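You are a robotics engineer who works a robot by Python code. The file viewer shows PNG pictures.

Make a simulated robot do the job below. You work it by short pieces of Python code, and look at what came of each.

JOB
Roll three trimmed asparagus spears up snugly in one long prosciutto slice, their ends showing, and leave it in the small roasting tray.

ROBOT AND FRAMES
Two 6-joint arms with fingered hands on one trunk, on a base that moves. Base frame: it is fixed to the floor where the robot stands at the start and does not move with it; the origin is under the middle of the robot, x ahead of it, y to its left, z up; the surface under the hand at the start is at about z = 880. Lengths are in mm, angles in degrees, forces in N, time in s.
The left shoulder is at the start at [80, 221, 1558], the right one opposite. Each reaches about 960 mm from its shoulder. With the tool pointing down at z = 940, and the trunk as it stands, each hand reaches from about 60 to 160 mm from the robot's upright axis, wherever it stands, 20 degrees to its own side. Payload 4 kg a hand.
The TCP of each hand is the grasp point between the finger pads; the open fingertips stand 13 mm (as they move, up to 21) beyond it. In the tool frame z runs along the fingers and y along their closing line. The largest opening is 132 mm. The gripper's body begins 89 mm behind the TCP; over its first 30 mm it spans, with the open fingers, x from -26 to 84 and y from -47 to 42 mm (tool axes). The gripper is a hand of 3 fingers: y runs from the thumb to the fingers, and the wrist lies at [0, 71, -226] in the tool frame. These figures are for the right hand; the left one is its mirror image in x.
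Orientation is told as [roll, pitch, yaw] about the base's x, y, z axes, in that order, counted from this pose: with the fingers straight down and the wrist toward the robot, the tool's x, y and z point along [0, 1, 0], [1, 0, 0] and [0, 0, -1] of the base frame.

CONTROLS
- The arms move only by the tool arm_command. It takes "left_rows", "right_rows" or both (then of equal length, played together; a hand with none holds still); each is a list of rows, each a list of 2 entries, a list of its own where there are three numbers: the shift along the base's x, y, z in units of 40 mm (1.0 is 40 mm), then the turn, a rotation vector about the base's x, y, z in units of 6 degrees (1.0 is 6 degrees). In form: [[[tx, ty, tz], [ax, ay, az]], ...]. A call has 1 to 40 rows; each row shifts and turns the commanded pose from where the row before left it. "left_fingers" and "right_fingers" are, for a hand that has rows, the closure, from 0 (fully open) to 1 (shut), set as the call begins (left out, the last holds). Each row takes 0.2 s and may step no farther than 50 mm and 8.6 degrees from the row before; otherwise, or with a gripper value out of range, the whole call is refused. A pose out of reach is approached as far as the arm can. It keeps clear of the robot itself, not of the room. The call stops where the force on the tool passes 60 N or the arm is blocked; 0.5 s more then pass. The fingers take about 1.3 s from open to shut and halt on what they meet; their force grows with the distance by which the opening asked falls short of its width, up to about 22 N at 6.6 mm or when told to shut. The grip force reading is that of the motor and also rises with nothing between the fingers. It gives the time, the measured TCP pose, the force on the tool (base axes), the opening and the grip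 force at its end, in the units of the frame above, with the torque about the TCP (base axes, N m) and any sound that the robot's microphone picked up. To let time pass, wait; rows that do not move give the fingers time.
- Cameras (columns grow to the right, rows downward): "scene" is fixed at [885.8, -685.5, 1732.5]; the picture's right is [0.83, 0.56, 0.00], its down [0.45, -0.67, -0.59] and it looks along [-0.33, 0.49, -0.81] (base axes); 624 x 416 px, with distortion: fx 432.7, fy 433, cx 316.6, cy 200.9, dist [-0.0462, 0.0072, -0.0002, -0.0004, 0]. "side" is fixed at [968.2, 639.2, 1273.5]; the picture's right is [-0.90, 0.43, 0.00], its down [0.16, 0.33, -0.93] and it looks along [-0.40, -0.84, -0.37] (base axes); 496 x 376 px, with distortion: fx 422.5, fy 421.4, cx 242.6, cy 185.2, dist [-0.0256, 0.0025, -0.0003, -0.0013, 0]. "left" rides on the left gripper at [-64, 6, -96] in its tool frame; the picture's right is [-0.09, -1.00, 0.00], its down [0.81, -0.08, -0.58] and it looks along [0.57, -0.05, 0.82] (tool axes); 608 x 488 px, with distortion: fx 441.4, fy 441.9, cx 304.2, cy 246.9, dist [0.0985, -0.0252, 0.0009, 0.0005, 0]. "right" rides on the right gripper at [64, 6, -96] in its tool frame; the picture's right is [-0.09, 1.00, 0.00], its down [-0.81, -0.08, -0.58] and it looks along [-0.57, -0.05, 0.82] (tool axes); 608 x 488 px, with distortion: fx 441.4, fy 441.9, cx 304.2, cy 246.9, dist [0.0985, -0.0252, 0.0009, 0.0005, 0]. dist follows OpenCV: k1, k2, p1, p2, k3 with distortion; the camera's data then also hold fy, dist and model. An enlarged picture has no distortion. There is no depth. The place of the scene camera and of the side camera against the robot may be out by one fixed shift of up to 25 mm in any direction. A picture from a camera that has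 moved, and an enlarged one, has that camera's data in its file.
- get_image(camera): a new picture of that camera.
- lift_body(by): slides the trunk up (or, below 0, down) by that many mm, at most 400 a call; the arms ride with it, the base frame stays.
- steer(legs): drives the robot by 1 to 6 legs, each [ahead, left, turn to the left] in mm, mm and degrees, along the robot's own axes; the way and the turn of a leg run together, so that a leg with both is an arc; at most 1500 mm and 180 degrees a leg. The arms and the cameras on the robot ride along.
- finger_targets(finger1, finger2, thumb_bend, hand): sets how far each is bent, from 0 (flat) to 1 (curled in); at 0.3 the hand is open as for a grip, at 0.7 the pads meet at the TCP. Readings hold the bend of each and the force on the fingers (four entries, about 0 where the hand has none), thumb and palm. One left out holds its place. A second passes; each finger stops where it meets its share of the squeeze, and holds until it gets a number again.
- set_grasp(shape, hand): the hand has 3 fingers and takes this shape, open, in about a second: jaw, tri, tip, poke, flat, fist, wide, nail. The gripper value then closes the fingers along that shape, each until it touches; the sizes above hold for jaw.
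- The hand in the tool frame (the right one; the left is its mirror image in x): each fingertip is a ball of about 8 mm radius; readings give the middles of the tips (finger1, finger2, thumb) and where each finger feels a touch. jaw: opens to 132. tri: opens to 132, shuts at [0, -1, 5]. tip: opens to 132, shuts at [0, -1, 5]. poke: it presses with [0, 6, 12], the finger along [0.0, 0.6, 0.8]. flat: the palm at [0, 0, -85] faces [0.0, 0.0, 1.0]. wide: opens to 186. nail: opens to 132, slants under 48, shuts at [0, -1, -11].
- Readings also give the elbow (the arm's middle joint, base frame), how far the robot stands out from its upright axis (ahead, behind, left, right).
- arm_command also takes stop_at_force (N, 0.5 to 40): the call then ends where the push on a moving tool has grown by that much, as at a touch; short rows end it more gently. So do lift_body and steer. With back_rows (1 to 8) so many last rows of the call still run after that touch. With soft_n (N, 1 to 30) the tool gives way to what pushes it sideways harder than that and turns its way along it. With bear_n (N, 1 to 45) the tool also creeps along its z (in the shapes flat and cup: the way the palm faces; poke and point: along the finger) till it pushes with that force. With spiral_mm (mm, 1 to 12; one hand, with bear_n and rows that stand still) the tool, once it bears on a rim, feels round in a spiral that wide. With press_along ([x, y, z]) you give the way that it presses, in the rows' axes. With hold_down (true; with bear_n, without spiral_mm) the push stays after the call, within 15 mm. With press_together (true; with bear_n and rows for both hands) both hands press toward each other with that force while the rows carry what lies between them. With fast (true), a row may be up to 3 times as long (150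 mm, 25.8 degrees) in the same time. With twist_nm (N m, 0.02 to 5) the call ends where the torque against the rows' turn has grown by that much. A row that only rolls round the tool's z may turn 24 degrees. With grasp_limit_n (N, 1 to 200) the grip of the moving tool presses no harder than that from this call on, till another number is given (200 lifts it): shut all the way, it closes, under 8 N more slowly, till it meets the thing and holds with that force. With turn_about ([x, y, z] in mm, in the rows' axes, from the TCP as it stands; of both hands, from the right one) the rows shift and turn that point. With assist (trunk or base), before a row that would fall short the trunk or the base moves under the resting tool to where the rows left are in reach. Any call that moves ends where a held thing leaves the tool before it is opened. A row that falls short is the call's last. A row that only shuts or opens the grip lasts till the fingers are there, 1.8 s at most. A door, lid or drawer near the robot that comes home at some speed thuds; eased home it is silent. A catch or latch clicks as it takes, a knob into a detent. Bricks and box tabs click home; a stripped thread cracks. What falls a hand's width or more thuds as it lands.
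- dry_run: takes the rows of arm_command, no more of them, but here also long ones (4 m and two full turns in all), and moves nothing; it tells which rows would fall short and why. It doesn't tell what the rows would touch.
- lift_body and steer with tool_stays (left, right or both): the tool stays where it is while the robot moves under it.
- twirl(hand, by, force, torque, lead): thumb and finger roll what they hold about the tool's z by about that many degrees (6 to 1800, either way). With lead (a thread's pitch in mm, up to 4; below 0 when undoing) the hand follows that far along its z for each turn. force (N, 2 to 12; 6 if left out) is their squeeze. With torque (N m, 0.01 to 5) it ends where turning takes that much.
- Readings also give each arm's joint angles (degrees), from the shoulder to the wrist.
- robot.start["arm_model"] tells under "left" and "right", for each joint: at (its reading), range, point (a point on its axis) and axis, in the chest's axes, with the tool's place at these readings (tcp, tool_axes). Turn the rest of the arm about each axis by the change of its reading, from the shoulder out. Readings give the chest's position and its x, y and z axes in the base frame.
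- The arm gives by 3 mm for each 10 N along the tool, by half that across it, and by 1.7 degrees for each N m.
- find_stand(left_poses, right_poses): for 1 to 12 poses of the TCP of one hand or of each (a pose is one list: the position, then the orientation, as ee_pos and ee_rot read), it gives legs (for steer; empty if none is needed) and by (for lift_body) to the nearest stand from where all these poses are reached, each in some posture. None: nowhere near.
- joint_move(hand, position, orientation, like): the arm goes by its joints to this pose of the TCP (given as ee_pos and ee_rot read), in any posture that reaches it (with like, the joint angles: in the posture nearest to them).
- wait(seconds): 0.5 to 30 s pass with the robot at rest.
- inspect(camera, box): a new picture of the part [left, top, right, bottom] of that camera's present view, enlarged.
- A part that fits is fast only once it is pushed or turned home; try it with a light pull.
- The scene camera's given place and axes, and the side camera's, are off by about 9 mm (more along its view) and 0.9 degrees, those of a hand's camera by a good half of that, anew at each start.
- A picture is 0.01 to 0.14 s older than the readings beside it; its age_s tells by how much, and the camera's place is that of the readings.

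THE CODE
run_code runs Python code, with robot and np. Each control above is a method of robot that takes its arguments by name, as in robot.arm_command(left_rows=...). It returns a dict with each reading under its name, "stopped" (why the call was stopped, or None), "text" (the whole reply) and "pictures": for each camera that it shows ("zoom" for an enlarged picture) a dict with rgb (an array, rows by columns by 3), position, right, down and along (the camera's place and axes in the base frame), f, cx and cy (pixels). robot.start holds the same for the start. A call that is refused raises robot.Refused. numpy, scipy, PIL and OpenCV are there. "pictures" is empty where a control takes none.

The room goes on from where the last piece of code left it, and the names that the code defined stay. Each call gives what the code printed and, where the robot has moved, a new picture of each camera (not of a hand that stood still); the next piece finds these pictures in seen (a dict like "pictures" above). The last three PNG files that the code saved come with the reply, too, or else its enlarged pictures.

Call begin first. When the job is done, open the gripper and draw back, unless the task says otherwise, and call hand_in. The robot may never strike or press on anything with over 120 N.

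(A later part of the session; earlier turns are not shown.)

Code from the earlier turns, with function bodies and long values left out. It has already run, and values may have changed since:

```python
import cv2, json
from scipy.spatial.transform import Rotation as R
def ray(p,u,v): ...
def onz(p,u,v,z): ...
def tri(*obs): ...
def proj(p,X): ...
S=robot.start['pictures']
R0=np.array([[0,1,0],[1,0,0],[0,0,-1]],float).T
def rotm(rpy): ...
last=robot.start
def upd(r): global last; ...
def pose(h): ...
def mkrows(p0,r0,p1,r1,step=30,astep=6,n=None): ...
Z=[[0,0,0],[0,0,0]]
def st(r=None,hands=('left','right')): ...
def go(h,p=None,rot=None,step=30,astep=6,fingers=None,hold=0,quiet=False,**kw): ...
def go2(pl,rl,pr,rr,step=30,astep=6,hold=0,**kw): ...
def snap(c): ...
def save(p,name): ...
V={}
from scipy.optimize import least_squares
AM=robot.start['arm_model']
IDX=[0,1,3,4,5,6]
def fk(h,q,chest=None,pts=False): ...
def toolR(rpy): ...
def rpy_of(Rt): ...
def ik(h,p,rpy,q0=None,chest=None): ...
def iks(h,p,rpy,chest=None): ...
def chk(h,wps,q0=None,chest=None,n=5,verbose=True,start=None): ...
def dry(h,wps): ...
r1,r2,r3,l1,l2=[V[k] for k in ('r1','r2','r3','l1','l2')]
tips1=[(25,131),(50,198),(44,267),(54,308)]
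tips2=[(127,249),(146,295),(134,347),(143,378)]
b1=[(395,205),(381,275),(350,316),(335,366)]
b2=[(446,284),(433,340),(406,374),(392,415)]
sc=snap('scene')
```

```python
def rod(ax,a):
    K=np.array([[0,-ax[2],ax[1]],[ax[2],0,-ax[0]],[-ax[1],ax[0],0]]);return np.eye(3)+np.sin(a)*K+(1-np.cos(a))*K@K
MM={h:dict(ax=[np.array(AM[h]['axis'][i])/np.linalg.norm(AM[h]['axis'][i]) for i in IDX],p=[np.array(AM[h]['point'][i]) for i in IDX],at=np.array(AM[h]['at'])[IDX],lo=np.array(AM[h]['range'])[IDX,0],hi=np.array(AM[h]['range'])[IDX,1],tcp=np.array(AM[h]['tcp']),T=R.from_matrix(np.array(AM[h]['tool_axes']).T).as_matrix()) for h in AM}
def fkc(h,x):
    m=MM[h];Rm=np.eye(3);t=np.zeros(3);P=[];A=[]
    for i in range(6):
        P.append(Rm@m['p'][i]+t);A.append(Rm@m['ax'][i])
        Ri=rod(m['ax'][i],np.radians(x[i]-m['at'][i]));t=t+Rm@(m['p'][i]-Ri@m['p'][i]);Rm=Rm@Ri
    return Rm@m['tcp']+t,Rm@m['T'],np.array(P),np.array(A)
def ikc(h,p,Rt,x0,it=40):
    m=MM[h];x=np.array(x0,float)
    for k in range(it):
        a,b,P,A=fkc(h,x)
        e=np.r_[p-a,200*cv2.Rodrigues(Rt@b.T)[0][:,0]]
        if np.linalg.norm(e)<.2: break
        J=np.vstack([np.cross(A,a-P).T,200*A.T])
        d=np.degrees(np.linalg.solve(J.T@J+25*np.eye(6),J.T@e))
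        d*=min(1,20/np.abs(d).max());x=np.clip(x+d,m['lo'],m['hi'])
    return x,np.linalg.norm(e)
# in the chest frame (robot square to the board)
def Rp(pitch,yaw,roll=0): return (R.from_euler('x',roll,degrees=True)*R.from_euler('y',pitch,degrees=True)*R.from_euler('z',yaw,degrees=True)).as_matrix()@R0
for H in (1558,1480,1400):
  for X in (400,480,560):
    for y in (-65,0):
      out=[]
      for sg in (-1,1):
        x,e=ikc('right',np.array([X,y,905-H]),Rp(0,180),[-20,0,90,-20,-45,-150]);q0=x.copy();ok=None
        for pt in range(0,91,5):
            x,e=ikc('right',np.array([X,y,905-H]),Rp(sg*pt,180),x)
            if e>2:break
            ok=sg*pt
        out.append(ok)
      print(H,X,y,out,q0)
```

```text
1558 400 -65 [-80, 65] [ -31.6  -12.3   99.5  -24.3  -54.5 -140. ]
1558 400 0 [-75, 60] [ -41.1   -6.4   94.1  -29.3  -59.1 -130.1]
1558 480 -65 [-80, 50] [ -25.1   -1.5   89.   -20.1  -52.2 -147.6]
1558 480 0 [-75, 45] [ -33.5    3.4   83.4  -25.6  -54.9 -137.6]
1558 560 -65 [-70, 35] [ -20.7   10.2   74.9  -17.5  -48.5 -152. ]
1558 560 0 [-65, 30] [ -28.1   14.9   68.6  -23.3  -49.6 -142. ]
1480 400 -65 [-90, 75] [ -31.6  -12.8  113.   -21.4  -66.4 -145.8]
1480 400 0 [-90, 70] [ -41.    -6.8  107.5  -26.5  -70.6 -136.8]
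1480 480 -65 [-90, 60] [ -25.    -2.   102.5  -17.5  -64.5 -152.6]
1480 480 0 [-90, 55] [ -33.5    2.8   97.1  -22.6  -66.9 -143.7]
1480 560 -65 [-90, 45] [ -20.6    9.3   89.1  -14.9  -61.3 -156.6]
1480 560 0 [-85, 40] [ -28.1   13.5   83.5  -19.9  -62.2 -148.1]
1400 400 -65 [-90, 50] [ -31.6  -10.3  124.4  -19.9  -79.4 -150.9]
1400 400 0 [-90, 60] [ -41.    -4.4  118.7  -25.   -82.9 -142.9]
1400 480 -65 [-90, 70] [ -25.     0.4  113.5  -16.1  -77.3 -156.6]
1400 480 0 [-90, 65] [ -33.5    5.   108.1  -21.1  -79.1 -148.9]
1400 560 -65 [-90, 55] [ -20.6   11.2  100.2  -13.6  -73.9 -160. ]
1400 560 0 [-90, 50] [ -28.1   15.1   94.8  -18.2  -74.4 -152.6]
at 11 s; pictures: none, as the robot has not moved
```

```python
r=upd(robot.steer(legs=[[0,0,-15],[145,-55,0]]))
print(r['text'])
```

```text
clock: 14.2
left_ee_pos: [795.6, -135.0, 1001.3]
left_ee_rot: [0.2, -0.1, -105.1]
left_ft_force: [-0.3, -0.2, -0.1]
left_torque: [0.05, -0.02, -0.02]
left_width: 132.1
left_finger_force: 0.0
left_shape: jaw
left_bend: [0.3, 0.3, 0.3]
left_finger forces: [0.1, 0.0, 0.1, 0.0, 0.0, 0.0]
left_fingertips: [[-12.3, 73.6, 4.5], [12.3, 74.3, 5.7], [0.6, -75.1, 4.2]]
left_joint angles: [-15.7, 36.5, 0.0, 51.9, -38.7, -98.4, -76.7]
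left_elbow: [484.9, -28.8, 1277.2]
right_ee_pos: [594.0, -385.5, 1000.9]
right_ee_rot: [0.0, 8.0, 66.3]
right_ft_force: [-0.8, -0.9, 0.2]
right_torque: [0.0, 0.0, -0.02]
right_width: 131.7
right_finger_force: 0.1
right_shape: jaw
right_bend: [0.3, 0.3, 0.3]
right_finger forces: [0.0, 0.0, 0.1, 0.0, 0.1, 0.0]
right_fingertips: [[11.8, 74.6, 4.9], [-12.0, 74.1, 4.6], [-0.2, -75.3, 4.2]]
right_joint angles: [-19.0, 15.9, 0.0, 82.1, -47.0, -115.5, -76.9]
right_elbow: [288.4, -314.4, 1205.4]
trunk travel left (down, up): [-809.0, 31.0]
robot x, y, heading: [125.0, -91.5, -14.9]
stands out: [702.0, 290.0, 309.0, 312.0]
chest position: [133.2, -91.7, 1556.6]
chest axes: [[0.9658, -0.2593, -0.0025], [0.2593, 0.9658, 0.0], [0.0024, -0.0006, 1.0]]
at 14 s; pictures: scene, right, left, side
```

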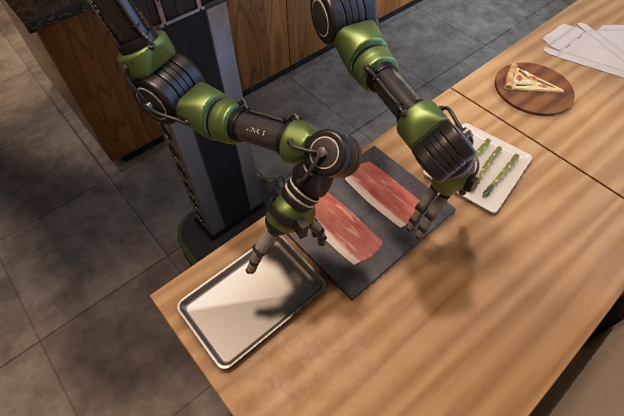

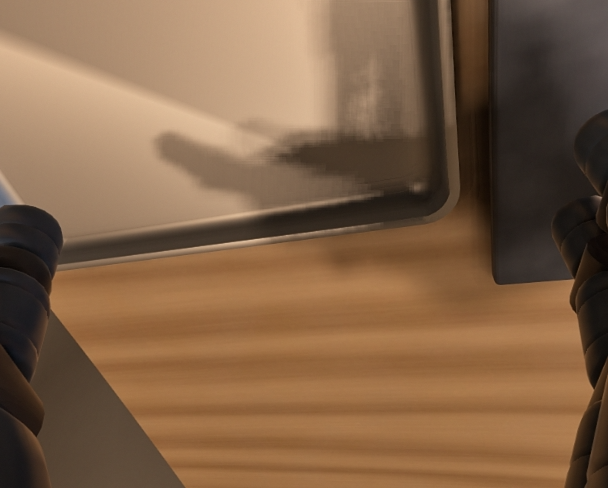

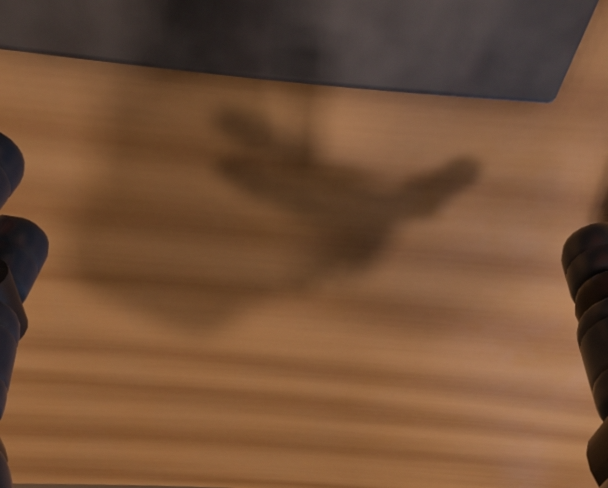

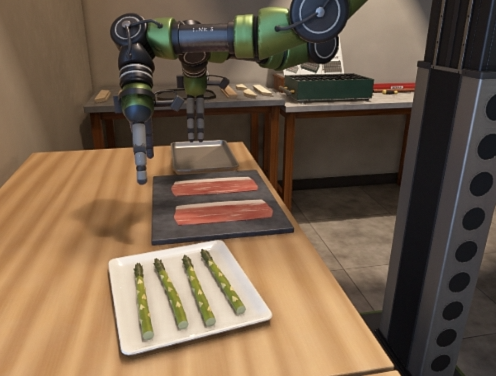

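```python
ANG=-15.0
RW=R.from_euler('z',ANG,degrees=True).as_matrix();OW=np.array([615,-222,0.])
def W(u,v,z): return OW+RW@np.array([u,v,z],float)
def toW(p): return (np.array(p,float)-OW)@RW
def RWt(pitch,yaw=180,roll=0): return RW@Rp(pitch,yaw,roll)
def meas(h,r=None):
    r=r or last
    return np.array(r[h+'_ee_pos'],float),toolR(r[h+'_ee_rot'])
def angW(Rt):
    e=R.from_matrix(RW.T@Rt@R0.T).as_euler('zyx',degrees=True);return np.array([e[1],e[0],e[2]]) # pitch,yaw,roll
cmd={h:meas(h) for h in ('left','right')}
def st(r=None,hands=('left','right')):
    r=r or last
    for h in hands:
        p,Rt=meas(h,r)
        print(h[0].upper(),'uvz',toW(p),'pyr',angW(Rt),'F',np.array(r[h+'_ft_force'])@RW,'w',r[h+'_width'],'gf',r[h+'_finger_force'],'ff',r[h+'_finger forces'],'| cmd',toW(cmd[h][0]))
    if r.get('stopped'): print('STOPPED',r['stopped'])
    for l in r['text'].split('\n'):
        if any(k in l for k in ('reach','sound','heard','left the','short','slip','touch')): print('  >',l)
def seg(a,b,step=30,astep=6,n=None):
    dp=b[0]-a[0];rv=R.from_matrix(b[1]@a[1].T).as_rotvec(degrees=True)
    if n is None: n=max(1,int(np.ceil(np.linalg.norm(dp)/step-1e-6)),int(np.ceil(np.linalg.norm(rv)/astep-1e-6)))
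    return [[(dp/n/40).tolist(),(rv/n/6).tolist()] for _ in range(n)]
def run(paths,step=30,astep=6,hold=0,quiet=False,fingers=None,**kw):
    # paths: {hand:[(p,R),...]} of equal length
    hs=list(paths);rows={h:[] for h in hs};cur={h:cmd[h] for h in hs}
    for i in range(len(paths[hs[0]])):
        n=max(len(seg(cur[h],paths[h][i],step,astep)) for h in hs)
        for h in hs: rows[h]+=seg(cur[h],paths[h][i],n=n);cur[h]=paths[h][i]
    for h in hs: rows[h]+=[Z]*hold
    N=len(rows[hs[0]]);bad=False
    for k in range(0,N,40):
        a={h+'_rows':rows[h][k:k+40] for h in hs}
        if fingers is not None:
            for h in hs:
                f=fingers.get(h) if isinstance(fingers,dict) else fingers
                if f is not None: a[h+'_fingers']=f
        r=upd(robot.arm_command(**a,**kw))
        if r['stopped'] or 'out of reach' in r['text']: bad=True;break
    for h in hs: cmd[h]=meas(h) if (bad or 'bear_n' in kw or 'soft_n' in kw) else cur[h]
    if not quiet or bad: st(r,hs)
    r['bad']=bad
    return r
def P(u,v,z,pitch=0,yaw=180,roll=0): return (W(u,v,z),RWt(pitch,yaw,roll))
def mv(h,*ps,**kw): return run({h:list(ps)},**kw)
def check(h,ps,x=None,start=None,dz=0,v=True):
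    C=np.array(last['chest axes']).T;c=np.array(last['chest position'])+[0,0,dz]
    x=np.array(last[h+'_joint angles'])[IDX] if x is None else x
    a=cmd[h] if start is None else start;w=0
    for b in ps:
        rv=R.from_matrix(b[1]@a[1].T).as_rotvec();es=[]
        for s in np.linspace(0,1,9)[1:]:
            x,e=ikc(h,C.T@(a[0]+(b[0]-a[0])*s-c),C.T@R.from_rotvec(rv*s).as_matrix()@a[1],x);es.append(e)
        if v: print(h,toW(b[0]),angW(b[1]),'q',x,'err %.1f'%max(es))
        w=max(w,max(es));a=b
    return x,w
st()
check('right',[P(0,-200,1010,0,130),P(0,-150,1020,0,175)])
check('left',[P(60,200,1010,0,-130),P(0,170,1020,0,-175)])
r=mv('right',(cmd['right'][0]+[20,0,0],cmd['right'][1]))
```

```text
L uvz [ 151.9  130.8 1001.3] pyr [ -0.2 -90.1  -0.1] F [-0.2 -0.3 -0.1] w 132.1 gf 0.0 ff [0.1, 0.0, 0.1, 0.0, 0.0, 0.0] | cmd [ 151.9  130.8 1001.3]
R uvz [  22.  -163.4 1000.9] pyr [ 1.2 81.4 -7.9] F [-0.5 -1.1  0.2] w 131.7 gf 0.1 ff [0.0, 0.0, 0.1, 0.0, 0.1, 0.0] | cmd [  22.  -163.4 1000.9]
right [   0. -200. 1010.] [  0. 130.  -0.] q [ -11.1    1.2  103.9  -34.4  -84.3 -121.9] err 0.0
right [   0. -150. 1020.] [  0. 175.  -0.] q [ -12.1   -2.1  109.3  -11.7  -68.9 -162.5] err 0.0
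left [  60.  200. 1010.] [   0. -130.   -0.] q [  -9.8   10.2   92.9  -34.2  -82.  -121.8] err 0.0
left [  -0.  170. 1020.] [   0. -175.   -0.] q [  -9.3   -2.6  109.8   -9.9  -68.4 -165.2] err 0.0
R uvz [  41.3 -158.5 1001.9] pyr [ 1.3 81.5 -7.9] F [ 0.7  0.1 -0.5] w 131.7 gf 0.1 ff [0.0, 0.0, 0.1, 0.0, 0.0, 0.1] | cmd [  41.4 -158.2 1000.9]
at 15 s; pictures: scene, right, side
```

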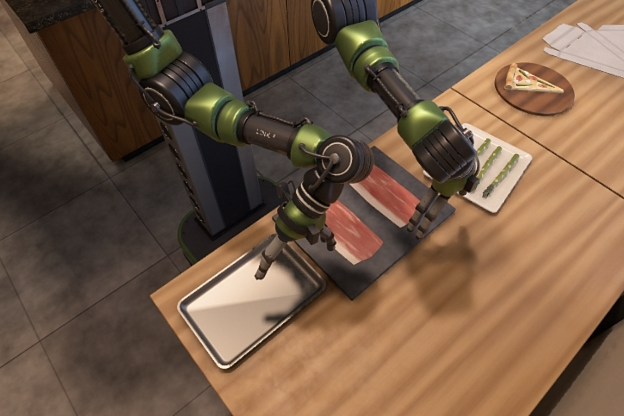

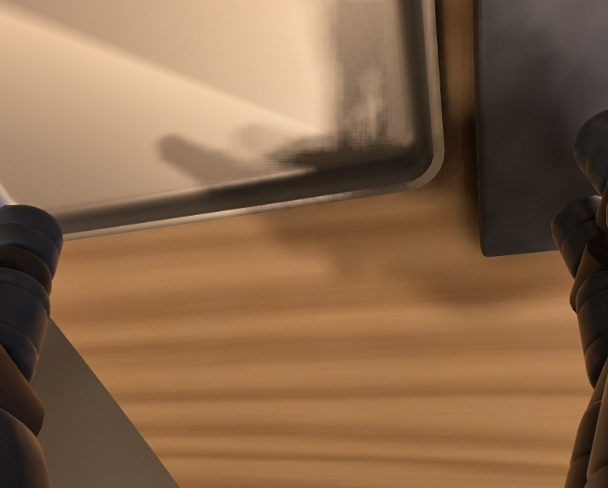

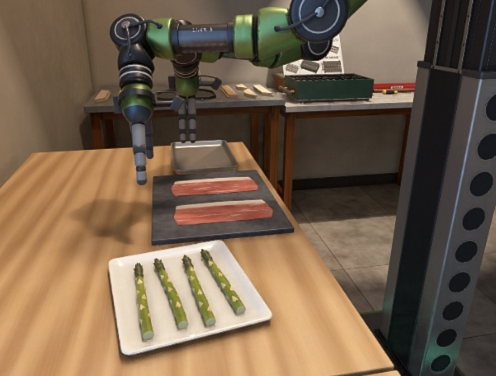

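```python
r=run({'right':[P(0,-180,1020,0,130),P(0,-110,1060,0,178)],'left':[P(60,200,1020,0,-130),P(0,200,1060,0,-178)]})
r=upd(robot.lift_body(by=-70));cmd={h:meas(h) for h in cmd};st()
CAL={'left':[],'right':[]}
def grab(h):
    upd(robot.wait(seconds=0.5));p=snap(h);p=dict(p);p['tcp']=meas(h);return p
for h,ps in (('right',[P(0,-100,990,0,178),P(0,-60,1020,0,180,-20),P(-40,-60,1000,0,140),P(40,-60,1000,20,170),P(0,-200,1020,0,175)]),('left',[P(0,100,990,0,-178),P(0,80,1020,0,-180,20),P(-40,80,1000,0,-140),P(40,80,1000,20,-170),P(0,200,1020,0,-175)])):
    print(check(h,ps,v=False)[1])
    for q in ps:
        r=mv(h,q)
        if r['bad']:break
        CAL[h].append(grab(h))
for h in CAL:
    ims=[p['rgb'] for p in CAL[h][:4]]
    save(np.vstack([np.hstack(ims[:2]),np.hstack(ims[2:4])]),h+'_cal.png')
```

```text
R uvz [  -0.8 -110.8 1060. ] pyr [ -0.2 178.1   0.2] F [-0.3 -0.3 -1.1] w 131.7 gf 0.0 ff [0.0, 0.0, 0.0, 0.1, 0.0, 0.0] | cmd [   0. -110. 1060.]
L uvz [   2.6  200.4 1058.9] pyr [   0.1 -176.1   -0. ] F [ 0.1  0.2 -0.6] w 132.1 gf 0.1 ff [0.1, 0.0, 0.0, 0.0, 0.0, 0.0] | cmd [  -0.  200. 1060.]
L uvz [  3.7 198.4 990.5] pyr [   0.1 -176.2   -0. ] F [-0.4  0.7 -0.2] w 132.1 gf 0.0 ff [0.0, 0.0, 0.0, 0.1, 0.0, 0.0] | cmd [  3.7 198.4 990.5]
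R uvz [  -1.4 -110.7  992.3] pyr [ -0.1 178.2   0.1] F [-0.1  0.2  0.2] w 131.7 gf 0.0 ff [0.0, 0.0, 0.0, 0.1, 0.0, 0.1] | cmd [  -1.4 -110.7  992.3]
0.04129205066908336
R uvz [  1.  -98.9 987.4] pyr [  0.  177.7  -0. ] F [-0.8  0.4  0.8] w 131.7 gf 0.0 ff [0.0, 0.0, 0.2, 0.0, 0.1, 0.0] | cmd [   0. -100.  990.]
R uvz [   1.6  -59.9 1018.4] pyr [  0.1 179.8 -20.3] F [ 0.5 -1.  -0.4] w 131.7 gf 0.1 ff [0.0, 0.0, 0.0, 0.0, 0.0, 0.1] | cmd [   0.  -60. 1020.]
R uvz [-37.8 -58.7 997.4] pyr [  0.1 139.9   0.2] F [-0.7  0.3  1.2] w 131.7 gf 0.1 ff [0.0, 0.0, 0.1, 0.1, 0.0, 0.0] | cmd [ -40.  -60. 1000.]
R uvz [ 43.8 -60.6 998.4] pyr [ 20.  170.1  -0.2] F [-0.5  0.5 -0.2] w 131.7 gf 0.0 ff [0.0, 0.0, 0.0, 0.0, 0.1, 0.0] | cmd [  40.  -60. 1000.]
R uvz [   2.1 -199.9 1019. ] pyr [  0.  174.9  -0.1] F [-0.1  0.4  0.1] w 131.7 gf 0.0 ff [0.1, 0.1, 0.1, 0.1, 0.0, 0.1] | cmd [   0. -200. 1020.]
0.16666330721660252
L uvz [ -3.   99.3 988. ] pyr [  -0.3 -177.9    0. ] F [-0.3 -0.4 -0.6] w 132.1 gf 0.0 ff [0.0, 0.0, 0.0, 0.0, 0.1, 0.1] | cmd [ -0. 100. 990.]
L uvz [  -1.3   80.6 1018.3] pyr [ -0.1 179.9  19.9] F [ 0.3  0.3 -0.5] w 132.1 gf 0.0 ff [0.0, 0.0, 0.0, 0.0, 0.1, 0.1] | cmd [   0.   80. 1020.]
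L uvz [-40.7  81.3 997.7] pyr [  -0.  -139.9    0.1] F [-0.9  0.6 -0.6] w 132.1 gf 0.0 ff [0.0, 0.0, 0.1, 0.1, 0.0, 0.1] | cmd [ -40.   80. 1000.]
L uvz [ 40.2  81.8 999. ] pyr [  19.8 -170.    -0.1] F [ 0.4  0.6 -0.8] w 132.1 gf 0.0 ff [0.0, 0.0, 0.0, 0.1, 0.0, 0.1] | cmd [  40.   80. 1000.]
L uvz [  -1.2  202.5 1017.1] pyr [  -0.1 -175.2   -0.2] F [ 0.6 -1.  -0.1] w 132.1 gf 0.1 ff [0.0, 0.0, 0.0, 0.0, 0.0, 0.0] | cmd [  -0.  200. 1020.]
at 43 s; pictures: scene, right, left, side, left_cal.png, right_cal.png
```

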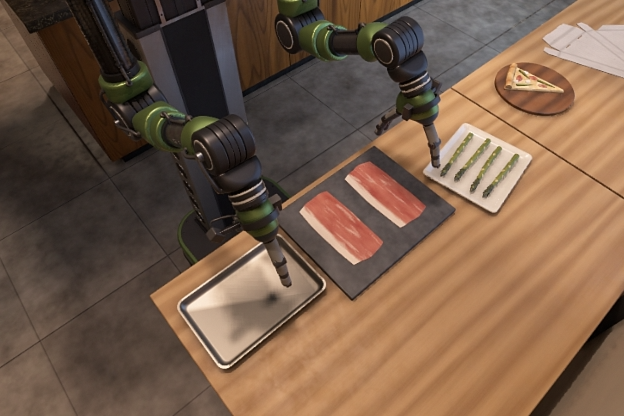

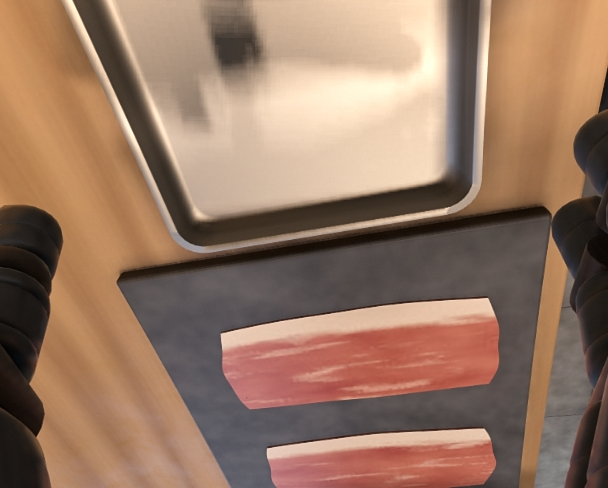

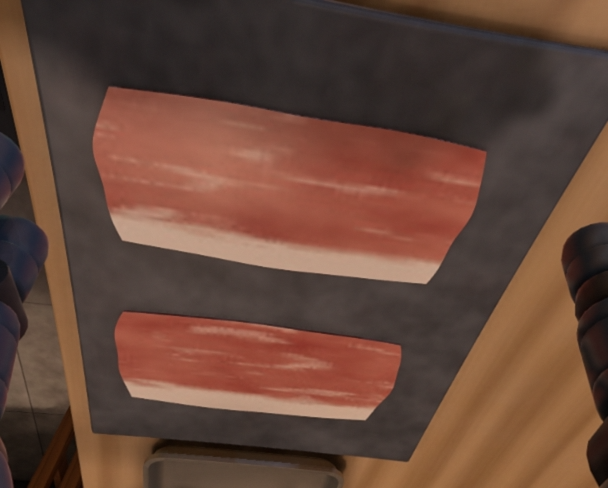

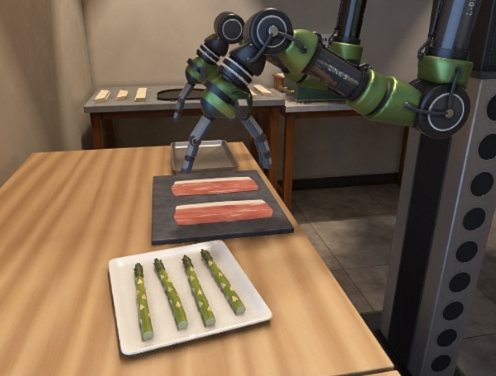

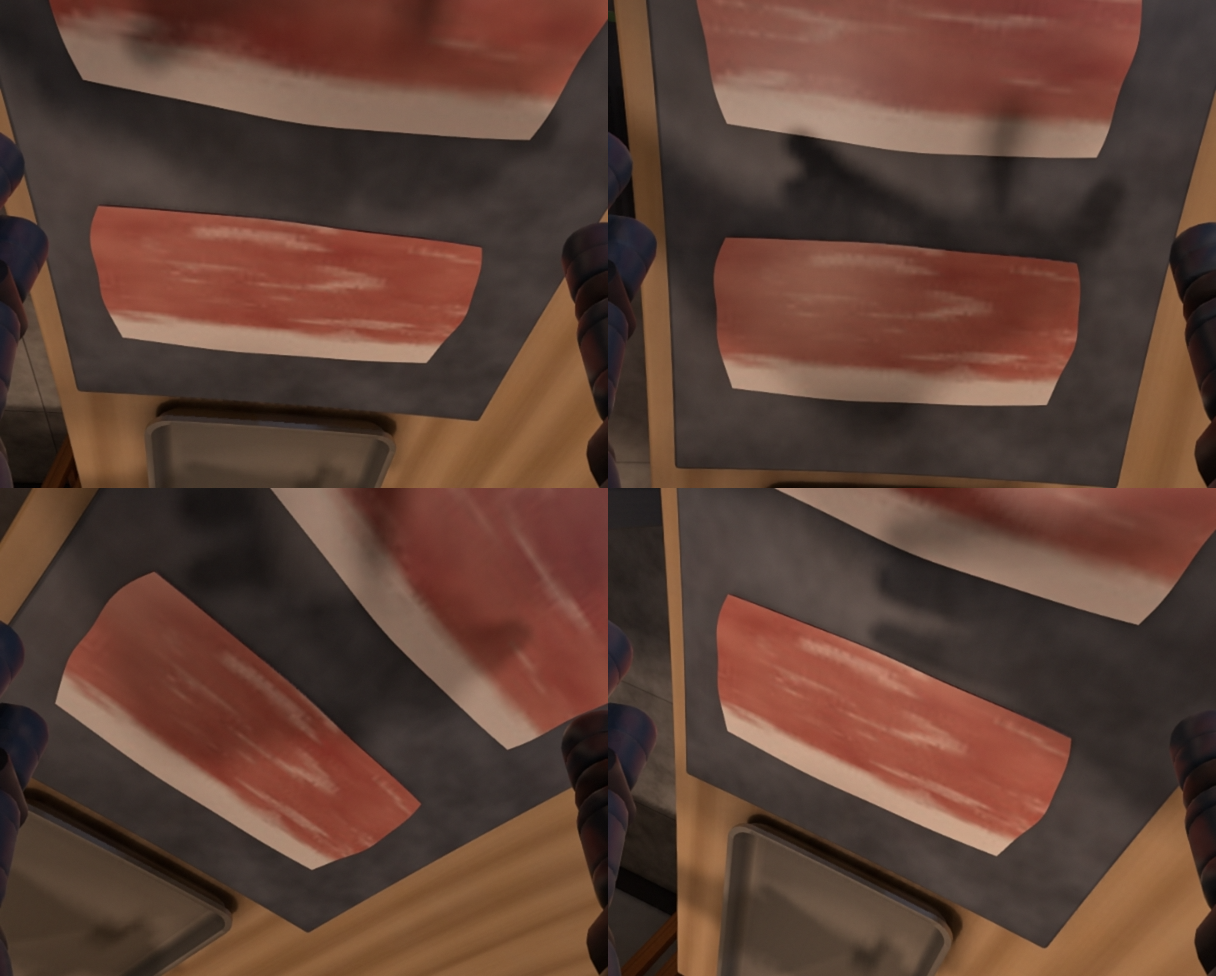

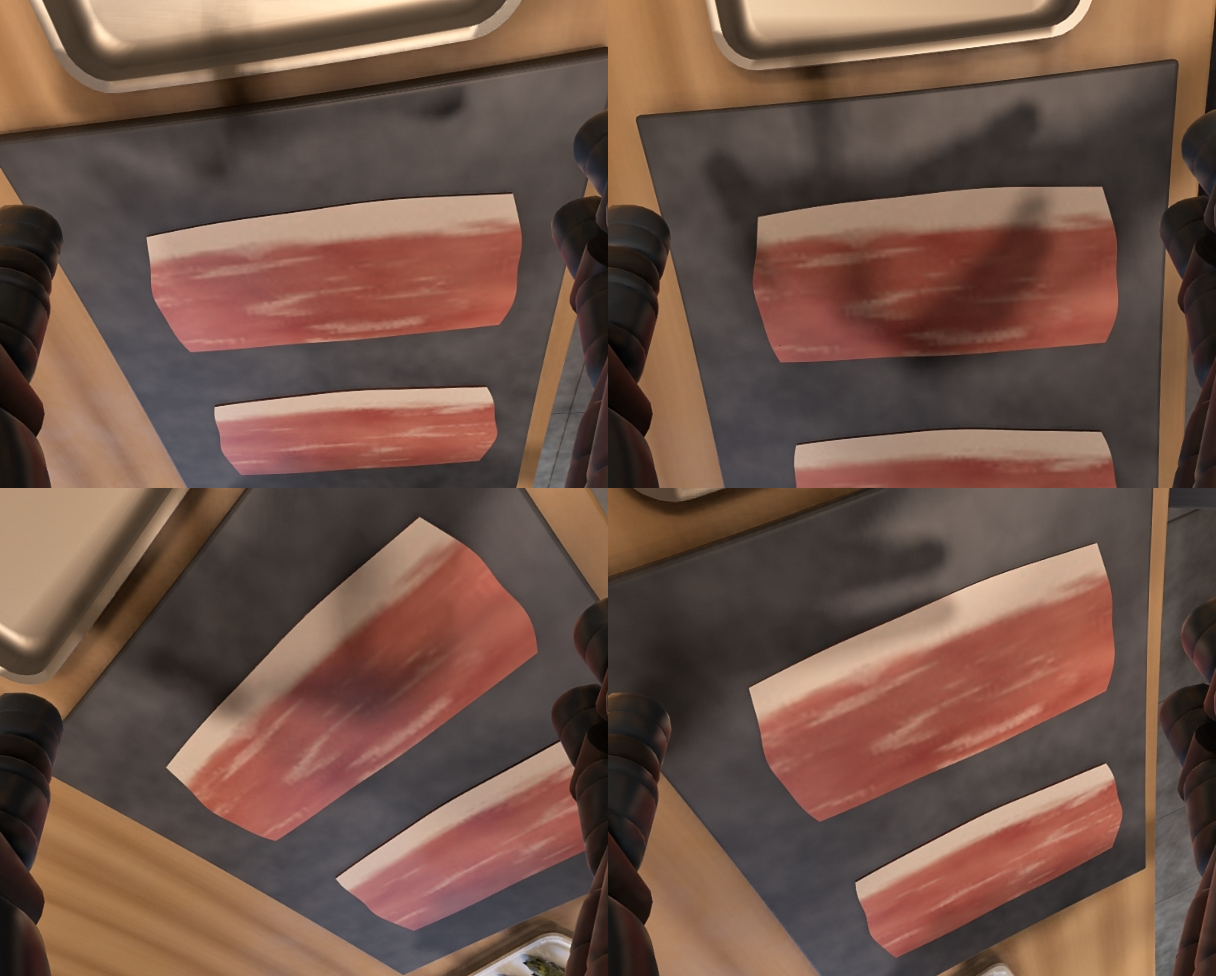

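```python
obs=[]
L=[dict(Anl=(98,206),Anf=(123,337),Aff=(427,363),Afl=(482,247),Bnf=(83,79),Bff=(530,140)),
dict(Anl=(117,238),Anf=(125,388),Aff=(439,405),Afl=(470,263),Bnf=(119,124),Bff=(489,157)),
dict(Anl=(156,84),Anf=(56,214),Aff=(312,381),Afl=(421,315),Bff=(508,261)),
dict(Anl=(121,106),Anf=(119,243),Aff=(388,368),Afl=(463,251),Bff=(531,136)),
dict(Bnl=(108,86),Bnf=(122,240),Bff=(427,284),Bfl=(486,151),Anl=(122,312),Anf=(132,396),Aff=(365,420),Afl=(401,345))]
Rr=[dict(Aff=(147,237),Afl=(190,352),Anl=(500,324),Anf=(513,194),Bff=(215,407),Bfl=(241,475),Bnl=(488,460),Bnf=(487,387)),
dict(Aff=(150,217),Afl=(171,362),Anl=(500,342),Anf=(494,187),Bff=(187,445),Bnf=(494,432)),
dict(Aff=(166,279),Afl=(276,352),Anl=(537,164),Anf=(420,29),Bff=(336,391),Bfl=(414,442)),
dict(Aff=(141,200),Afl=(212,333),Anl=(500,201),Anf=(489,55),Bff=(247,394),Bfl=(289,469),Bnl=(509,353),Bnf=(498,275)),
dict(Aff=(221,334),Afl=(249,409),Anl=(490,383),Anf=(488,297),Bff=(267,448),Bnf=(485,428))]
for h,D in (('left',L),('right',Rr)):
    for p,d in zip(CAL[h],D):
        for k,uv in d.items(): obs.append((h,p,k,uv))
for p,d in ((r1,dict(Aff=(147,293),Afl=(279,312),Bnf=(457,33),Bff=(360,321),Bfl=(484,339))),(r2,dict(Anl=(214,36),Aff=(70,308),Afl=(204,325),Bnf=(335,64),Bnl=(514,91),Bff=(284,334),Bfl=(404,349))),(r3,dict(Anf=(177,107),Anl=(361,113),Aff=(218,357),Afl=(340,375),Bnf=(493,124),Bff=(422,385),Bfl=(564,407))),(S['right'],dict(Anf=(90,218),Aff=(547,281)))):
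    for k,uv in d.items(): obs.append(('right',p,k,uv))
def corr(p,c):
    q=dict(p);A=np.stack([p['right'],p['down'],p['along']],1)
    A2=A@R.from_rotvec(np.radians(c[3:])).as_matrix()
    q['position']=np.array(p['position'])+A@c[:3];q['right'],q['down'],q['along']=A2.T;return q
names=sorted({o[2] for o in obs})
X0=np.array([tri(*[(o[1],*o[3]) for o in obs if o[2]==n])[0] for n in names])
def res(x):
    c={'left':x[:6],'right':x[6:12]};X=x[12:].reshape(-1,3)
    e=[proj(corr(p,c[h]),X[names.index(k)])[0]-uv for h,p,k,uv in obs]
    return np.r_[np.ravel(e),x[:3]/5,x[3:6]/.6,x[6:9]/5,x[9:12]/.6]
s=least_squares(res,np.r_[np.zeros(12),X0.ravel()],loss='soft_l1')
CC={'left':s.x[:6],'right':s.x[6:12]}
print(np.round(CC['left'],2).tolist(),np.round(CC['right'],2).tolist(),'rms',np.sqrt(np.mean(s.fun**2)),np.sqrt(np.mean(res(np.r_[np.zeros(12),X0.ravel()])**2)))
PT=dict(zip(names,s.x[12:].reshape(-1,3)))
for n in names: print(n,toW(PT[n]))
zs=robot.inspect(camera='scene',box=[260,140,470,310])['pictures']['zoom']
zd=robot.inspect(camera='side',box=[140,140,310,270])['pictures']['zoom']
print({k:v for k,v in zd.items() if k!='rgb'},zd['rgb'].shape)
```

```text
[-3.66, -1.3, 6.87, 0.06, 0.48, -0.16] [1.69, 2.05, 1.87, -0.3, -0.76, 0.07] rms 1.1705298724872426 4.079687664056045
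Aff [ 92.1 -44.5 893.1]
Afl [ 94.6  43.3 892.6]
Anf [-89.9 -44.9 892.8]
Anl [-93.2  42.4 893.3]
Bff [ 93.6 100.  892.6]
Bfl [ 93.5 188.4 892.8]
Bnf [-90.9  99.7 893.3]
Bnl [-92.5 186.2 893.2]
{'position': array([ 968.2,  639.2, 1273.5]), 'right': array([-0.9,  0.4,  0. ]), 'down': array([ 0.2,  0.3, -0.9]), 'along': array([-0.4, -0.8, -0.4]), 'f': 1213.4, 'cx': 298.4, 'cy': 130.3, 'age_s': 0.072} (375, 496, 3)
at 43 s; pictures: 070_zoom.png, 071_zoom.png
```

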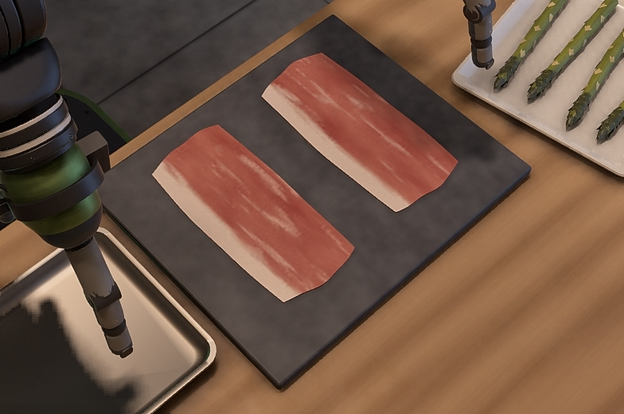

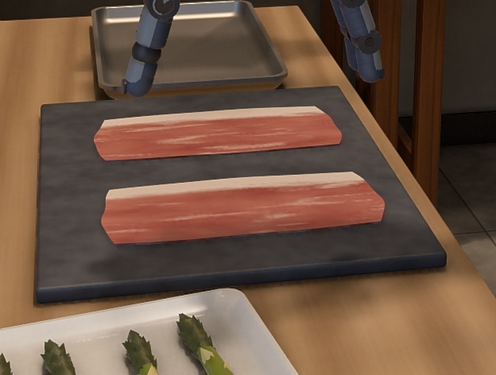

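```python
for cam,p,d in (('scene',zs,dict(Anf=(152,174),Anl=(218,125),Aff=(284,302),Afl=(355,249),Bnf=(262,96),Bnl=(323,53),Bff=(396,212),Bfl=(458,162))),('side',zd,dict(Aff=(104,120),Anf=(316,106),Anl=(342,143),Afl=(105,161),Bff=(108,190),Bnf=(352,172),Bnl=(382,221),Bfl=(115,244)))):
    f=lambda c:np.r_[np.ravel([proj(corr(p,c),PT[k])[0]-uv for k,uv in d.items()]),c[:3]/15,c[3:]/.9]
    s=least_squares(f,np.zeros(6));CC[cam]=s.x;print(cam,s.x,np.sqrt(np.mean(s.fun**2)))
def pic(c): return corr(snap(c),CC[c])
def zoom(c,box): return corr(robot.inspect(camera=c,box=[int(b) for b in box])['pictures']['zoom'],CC[c])
def zoomat(c,uvz,half=30,asp=None):
    p=pic(c);u,v=proj(p,W(*uvz))[0];H,Wd=p['rgb'].shape[:2];hh=half*H/Wd
    u=np.clip(u,half,Wd-half);v=np.clip(v,hh,H-hh)
    return zoom(c,[u-half,v-hh,u+half,v+hh])
def pw(p,x,y,z): return toW(onz(p,x,y,z))
def top(p,z,u0,u1,v0,v1,s=3,grid=20):
    # picture: right = +u, up = +v
    us=np.arange(u0,u1,1/s);vs=np.arange(v1,v0,-1/s);U,Vv=np.meshgrid(us,vs)
    X=OW+np.stack([U.ravel(),Vv.ravel(),np.full(U.size,z)],1)@RW.T-p['position']
    d=X@p['along'];x=X@p['right']/d;y=X@p['down']/d
    k=p.get('dist');k=np.zeros(5) if k is None else k;r2=x*x+y*y;g=1+k[0]*r2+k[1]*r2*r2
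    mx=(p['f']*(x*g+2*k[2]*x*y+k[3]*(r2+2*x*x))+p['cx']).reshape(U.shape).astype(np.float32);my=(p.get('fy',p['f'])*(y*g+k[2]*(r2+2*y*y)+2*k[3]*x*y)+p['cy']).reshape(U.shape).astype(np.float32)
    mx[(r2>2).reshape(U.shape)]=-1
    im=cv2.remap(np.ascontiguousarray(p['rgb']).astype(np.uint8),mx,my,cv2.INTER_CUBIC);ov=im.copy()
    for u in range(int(np.ceil(u0/grid))*grid,int(u1),grid):
        cv2.line(ov,(int((u-u0)*s),0),(int((u-u0)*s),im.shape[0]),(0,255,255),1)
    for v in range(int(np.ceil(v0/grid))*grid,int(v1),grid):
        cv2.line(ov,(0,int((v1-v)*s)),(im.shape[1],int((v1-v)*s)),(0,255,255),1)
    im=cv2.addWeighted(im,.75,ov,.25,0)
    for u in range(int(np.ceil(u0/grid))*grid,int(u1),grid): cv2.putText(im,str(u),(int((u-u0)*s)+1,11),0,.38,(255,255,0),1)
    for v in range(int(np.ceil(v0/grid))*grid,int(v1),grid): cv2.putText(im,str(v),(0,int((v1-v)*s)-2),0,.38,(255,255,0),1)
    return im
save(top(corr(CAL['right'][1],CC['right']),893,-160,160,-120,120),'topA.png')
ims=[]
for shp,f in (('jaw',0.85),('jaw',1),('tip',1),('nail',.75),('nail',1),('tri',1)):
    if last['left_shape']!=shp: upd(robot.set_grasp(shape=shp,hand='left'))
    r=mv('left',cmd['left'],hold=7,fingers=f,quiet=True)
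    print(shp,f,r['left_width'],r['left_bend'],r['left_fingertips'])
    ims.append(zoomat('side',(0,200,1060),60)['rgb'])
save(np.vstack([np.hstack(ims[:3]),np.hstack(ims[3:])]),'shapes.png')
```

```text
scene [-9.8 -1.5  9.9 -0.3 -0.6 -0.1] 0.5887222950477632
side [15.5  6.5  2.5 -0.4 -0.2 -0.2] 0.6706637903247368
jaw 0.85 19.6 [0.64, 0.64, 0.64] [[-12.4, 17.8, 5.5], [11.4, 18.1, 4.3], [0.4, -19.2, 3.9]]
jaw 1 0.2 [0.72, 0.72, 0.72] [[-11.6, 2.6, 2.3], [11.7, 3.5, 3.0], [0.5, -0.3, 0.9]]
tip 1 0.2 [0.73, 0.73, 0.75] [[-11.8, 0.6, 3.7], [11.5, 0.3, 4.5], [0.4, -3.1, 1.1]]
nail 0.75 33.6 [0.65, 0.65, 0.48] [[-12.4, 24.7, -11.0], [11.7, 24.1, -10.6], [-0.9, -24.3, -12.9]]
nail 1 0.1 [0.77, 0.77, 0.63] [[-12.2, 3.7, -12.7], [11.6, 2.8, -12.3], [0.1, -2.0, -14.3]]
tri 1 0.1 [0.73, 0.72, 0.72] [[-11.7, 1.8, 4.2], [12.6, 1.9, 3.8], [0.2, -1.6, 0.9]]
at 72 s; pictures: scene, left, side, topA.png, shapes.png
```

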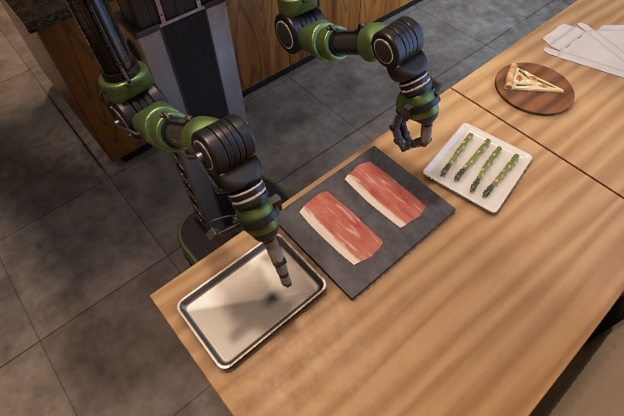

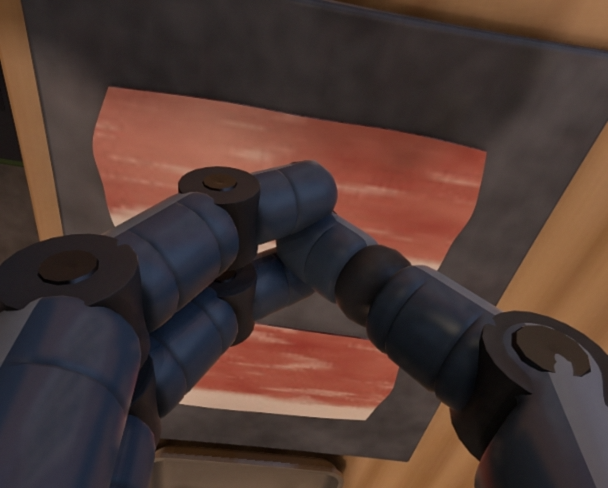

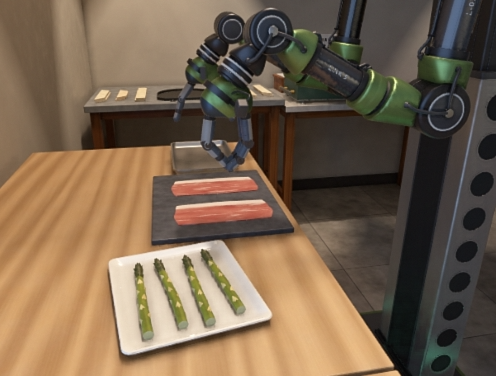

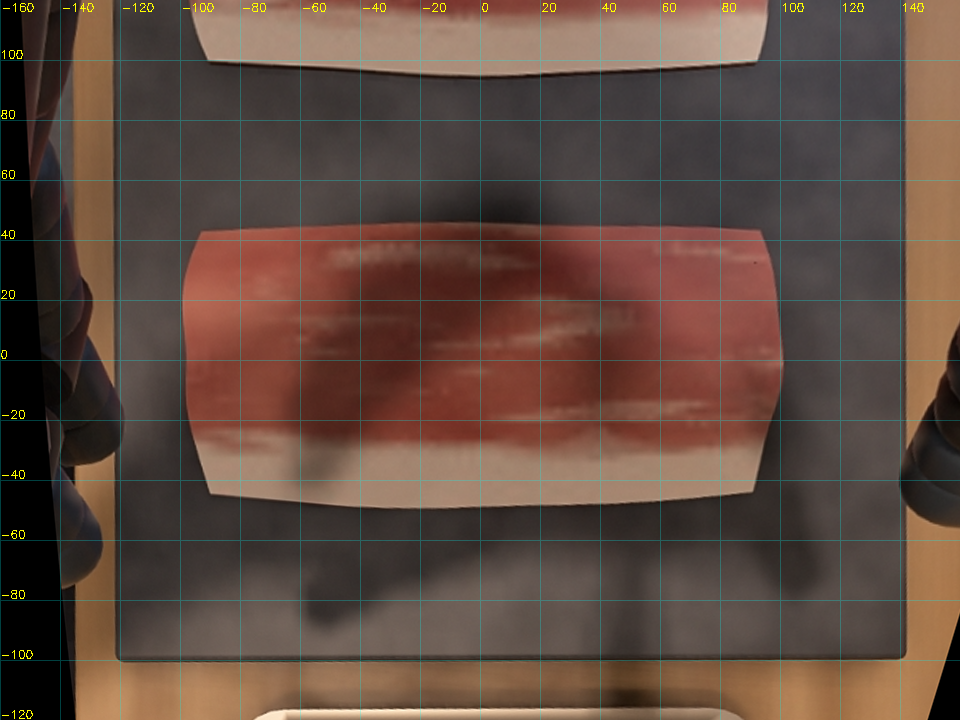

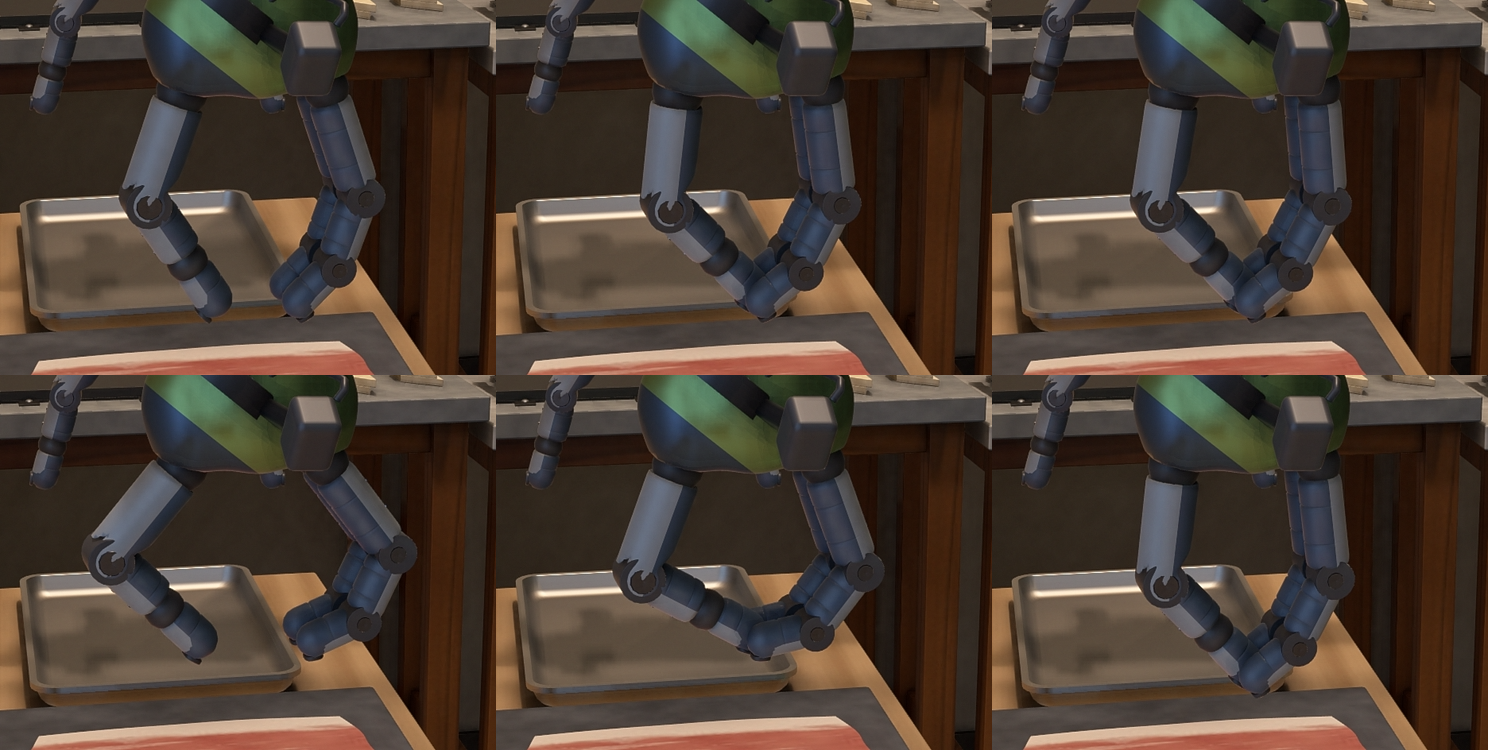

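```python
upd(robot.set_grasp(shape='jaw',hand='left'))
def tips(h,r=None):
    r=r or last;p,Rt=meas(h,r)
    return np.array([toW(p+Rt@np.array(t)) for t in r[h+'_fingertips']])
def fix(h,target,tol=.7,**kw):
    # correct the commanded pose so that the measured one is at the target
    for _ in range(2):
        p,Rt=meas(h);d=target[0]-p
        dR=R.from_matrix(target[1]@Rt.T)
        if np.linalg.norm(d)<tol and dR.magnitude()<.01: break
        mv(h,(cmd[h][0]+d,dR.as_matrix()@cmd[h][1]),quiet=True,hold=1,**kw)
    cmd[h]=target
def touch(h,dz=25,f=2.0,step=2,**kw):
    r=mv(h,(cmd[h][0]-[0,0,dz],cmd[h][1]),step=step,stop_at_force=f,**kw);return r
print(check('right',[P(-70,-73,960,0,180),P(-70,-73,905,0,180)]))
mv('right',P(-70,-73,960,0,180),fingers=.8)
mv('right',P(-70,-73,918,0,180),hold=2)
r=touch('right',20)
print(tips('right'));print(r['text'])
```

```text
right [-70. -73. 960.] [  0. 180.  -0.] q [ -27.3   -8.   116.9  -17.9  -73.1 -153.1] err 0.0
right [-70. -73. 905.] [  0. 180.  -0.] q [ -27.3   -9.2  108.8  -19.   -64.2 -149.9] err 0.1
(array([ -27.3,   -9.2,  108.8,  -19. ,  -64.2, -149.9]), np.float64(0.07571581892777272))
R uvz [-68.6 -73.1 958.3] pyr [ -0.1 179.8  -0.2] F [ 0.1  0.9 -0.7] w 32.2 gf 7.7 ff [0.1, 0.0, 0.0, 0.0, 0.1, 0.0] | cmd [-70. -73. 960.]
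R uvz [-69.7 -71.6 915.5] pyr [ -0.1 179.8  -0.1] F [ 0.5  0.1 -0.2] w 26.9 gf 0.1 ff [0.0, 0.0, 0.0, 0.0, 0.0, 0.1] | cmd [-70. -73. 918.]
R uvz [-68.1 -74.2 907.4] pyr [ -0.1 179.8  -0.1] F [ 0.4 -0.7  0.7] w 27.0 gf 0.0 ff [0.1, 0.0, 0.1, 0.1, 0.2, 0.0] | cmd [-68.1 -74.2 907.4]
STOPPED stopped in row 7 (right hand): the force on the tool changed by as much as was asked; the commanded pose now lies on the row's line, as far along as the tool got
[[-89.5 -86.  902.3]
 [-89.4 -62.4 901.3]
 [-46.1 -74.8 904.2]]
clock: 77.2
left_ee_pos: [666.4, -26.6, 1017.4]
left_ee_rot: [0.2, 0.1, 169.8]
left_ft_force: [0.3, -0.2, 0.3]
left_torque: [0.01, 0.02, 0.01]
left_width: 131.3
left_finger_force: 0.1
left_shape: jaw
left_bend: [0.3, 0.3, 0.3]
left_finger forces: [0.0, 0.1, 0.0, 0.0, 0.0, 0.0]
left_fingertips: [[-11.4, 74.0, 4.8], [12.2, 72.8, 5.7], [-0.6, -75.0, 4.3]]
left_joint angles: [-4.1, -0.7, 0.0, 119.7, -5.7, -79.2, -172.0]
left_elbow: [291.5, 90.2, 1112.9]
right_ee_pos: [530.0, -276.0, 907.4]
right_ee_rot: [0.1, 0.1, 164.8]
right_ft_force: [0.2, -0.8, 0.7]
right_torque: [0.01, 0.01, 0.01]
right_width: 27.0
right_finger_force: 0.0
right_shape: jaw
right_bend: [0.62, 0.62, 0.62]
right_finger forces: [0.1, 0.0, 0.1, 0.1, 0.2, 0.0]
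right_fingertips: [[11.9, 21.3, 5.1], [-11.7, 21.3, 6.0], [0.6, -22.0, 3.2]]
right_joint angles: [-27.6, -9.5, 0.0, 109.4, -19.6, -64.6, -149.3]
right_elbow: [124.6, -329.0, 1110.8]
right joints allow a turn about the tool's z of: [80.0, -10.0]
trunk travel left (down, up): [-740.0, 100.0]
robot x, y, heading: [124.9, -91.5, -14.9]
stands out: [589.0, 290.0, 298.0, 317.0]
chest position: [131.0, -91.2, 1486.6]
chest axes: [[0.9658, -0.2593, -0.0017], [0.2593, 0.9658, -0.0002], [0.0016, -0.0003, 1.0]]
stopped in row 7 (right hand): the force on the tool changed by as much as was asked; the commanded pose now lies on the row's line, as far along as the tool got
at 77 s; pictures: scene, right, left, side
```

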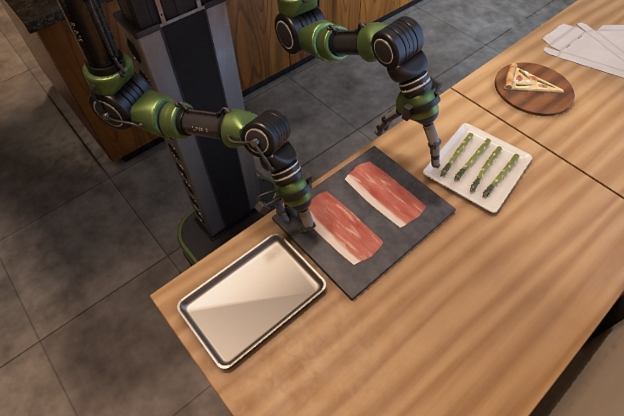

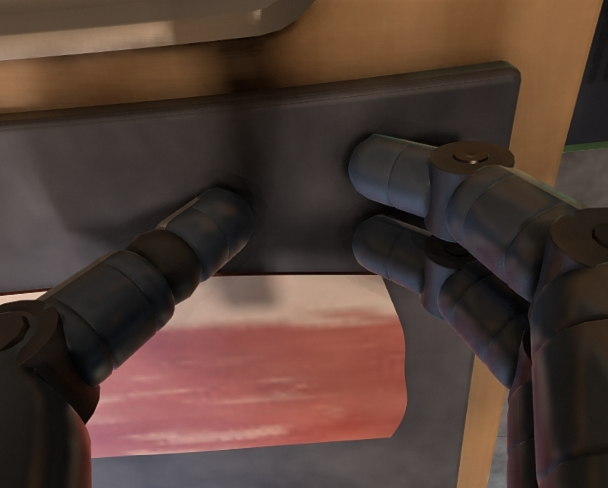

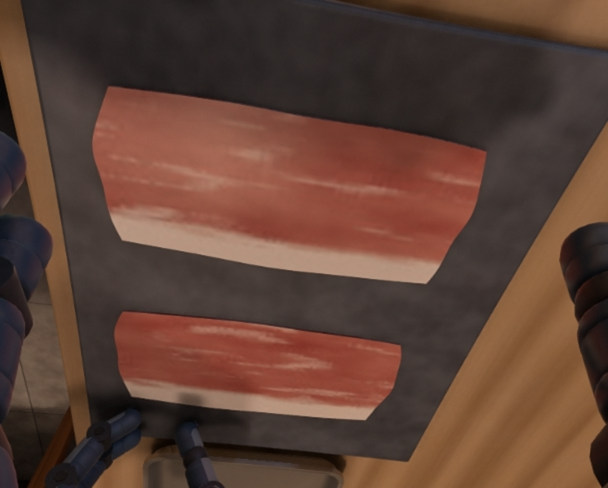

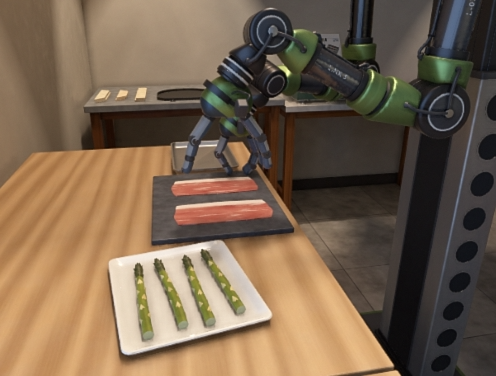

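```python
for b in (2,4,8):
    r=mv('right',cmd['right'],hold=6,bear_n=b);print(tips('right').ravel())
print(r['text'].split('\n')[-4:])
z=zoomat('side',(-70,-73,905),30)
mv('right',P(-70,-73,930,0,180))
```

```text
R uvz [-67.9 -74.4 907.2] pyr [ -0.2 179.8  -0.1] F [ 0.  -0.5  2.8] w 26.9 gf 0.0 ff [0.0, 0.1, 0.1, 0.1, 2.0, 0.0] | cmd [-67.9 -74.4 907.2]
  > right_touch: [-, -, [-0.9, -23.3, 15.0]]
[-89.2 -86.2 902.  -89.1 -62.6 901.1 -45.8 -75.1 904.1]
R uvz [-68.  -74.4 907.1] pyr [ -0.3 179.7  -0. ] F [ 0.5 -0.6  3.9] w 27.0 gf 0.1 ff [0.0, 0.0, 0.1, 0.0, 3.8, 0.0] | cmd [-68.  -74.4 907.1]
  > right_touch: [-, -, [-0.5, -24.1, 14.6]]
[-89.4 -86.2 901.9 -89.3 -62.6 901.  -46.  -75.2 904. ]
R uvz [-66.8 -73.9 907. ] pyr [ -0.3 179.7  -0. ] F [-0.4 -1.7  9.3] w 25.2 gf 0.1 ff [2.7, 2.3, 0.1, 0.0, 4.2, 0.0] | cmd [-66.8 -73.9 907. ]
  > right_touch: [[11.0, 19.8, 14.7], [-11.4, 20.5, 13.7], [-1.0, -23.9, 14.7]]
[-88.2 -85.7 901.8 -88.1 -62.1 900.9 -44.8 -74.6 903.9]
['robot x, y, heading: [124.9, -91.5, -14.9]', 'stands out: [589.0, 290.0, 298.0, 317.0]', 'chest position: [129.4, -91.4, 1487.7]', 'chest axes: [[0.9658, -0.2593, -0.0008], [0.2593, 0.9658, -0.0001], [0.0008, -0.0001, 1.0]]']
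R uvz [-71.  -72.8 925.8] pyr [   0.4 -179.8   -0.2] F [ 0.1 -0.6  0.4] w 27.1 gf 0.1 ff [0.0, 0.0, 0.0, 0.1, 0.1, 0.1] | cmd [-70. -73. 930.]
at 83 s; pictures: scene, right, side, 103_zoom.png
```

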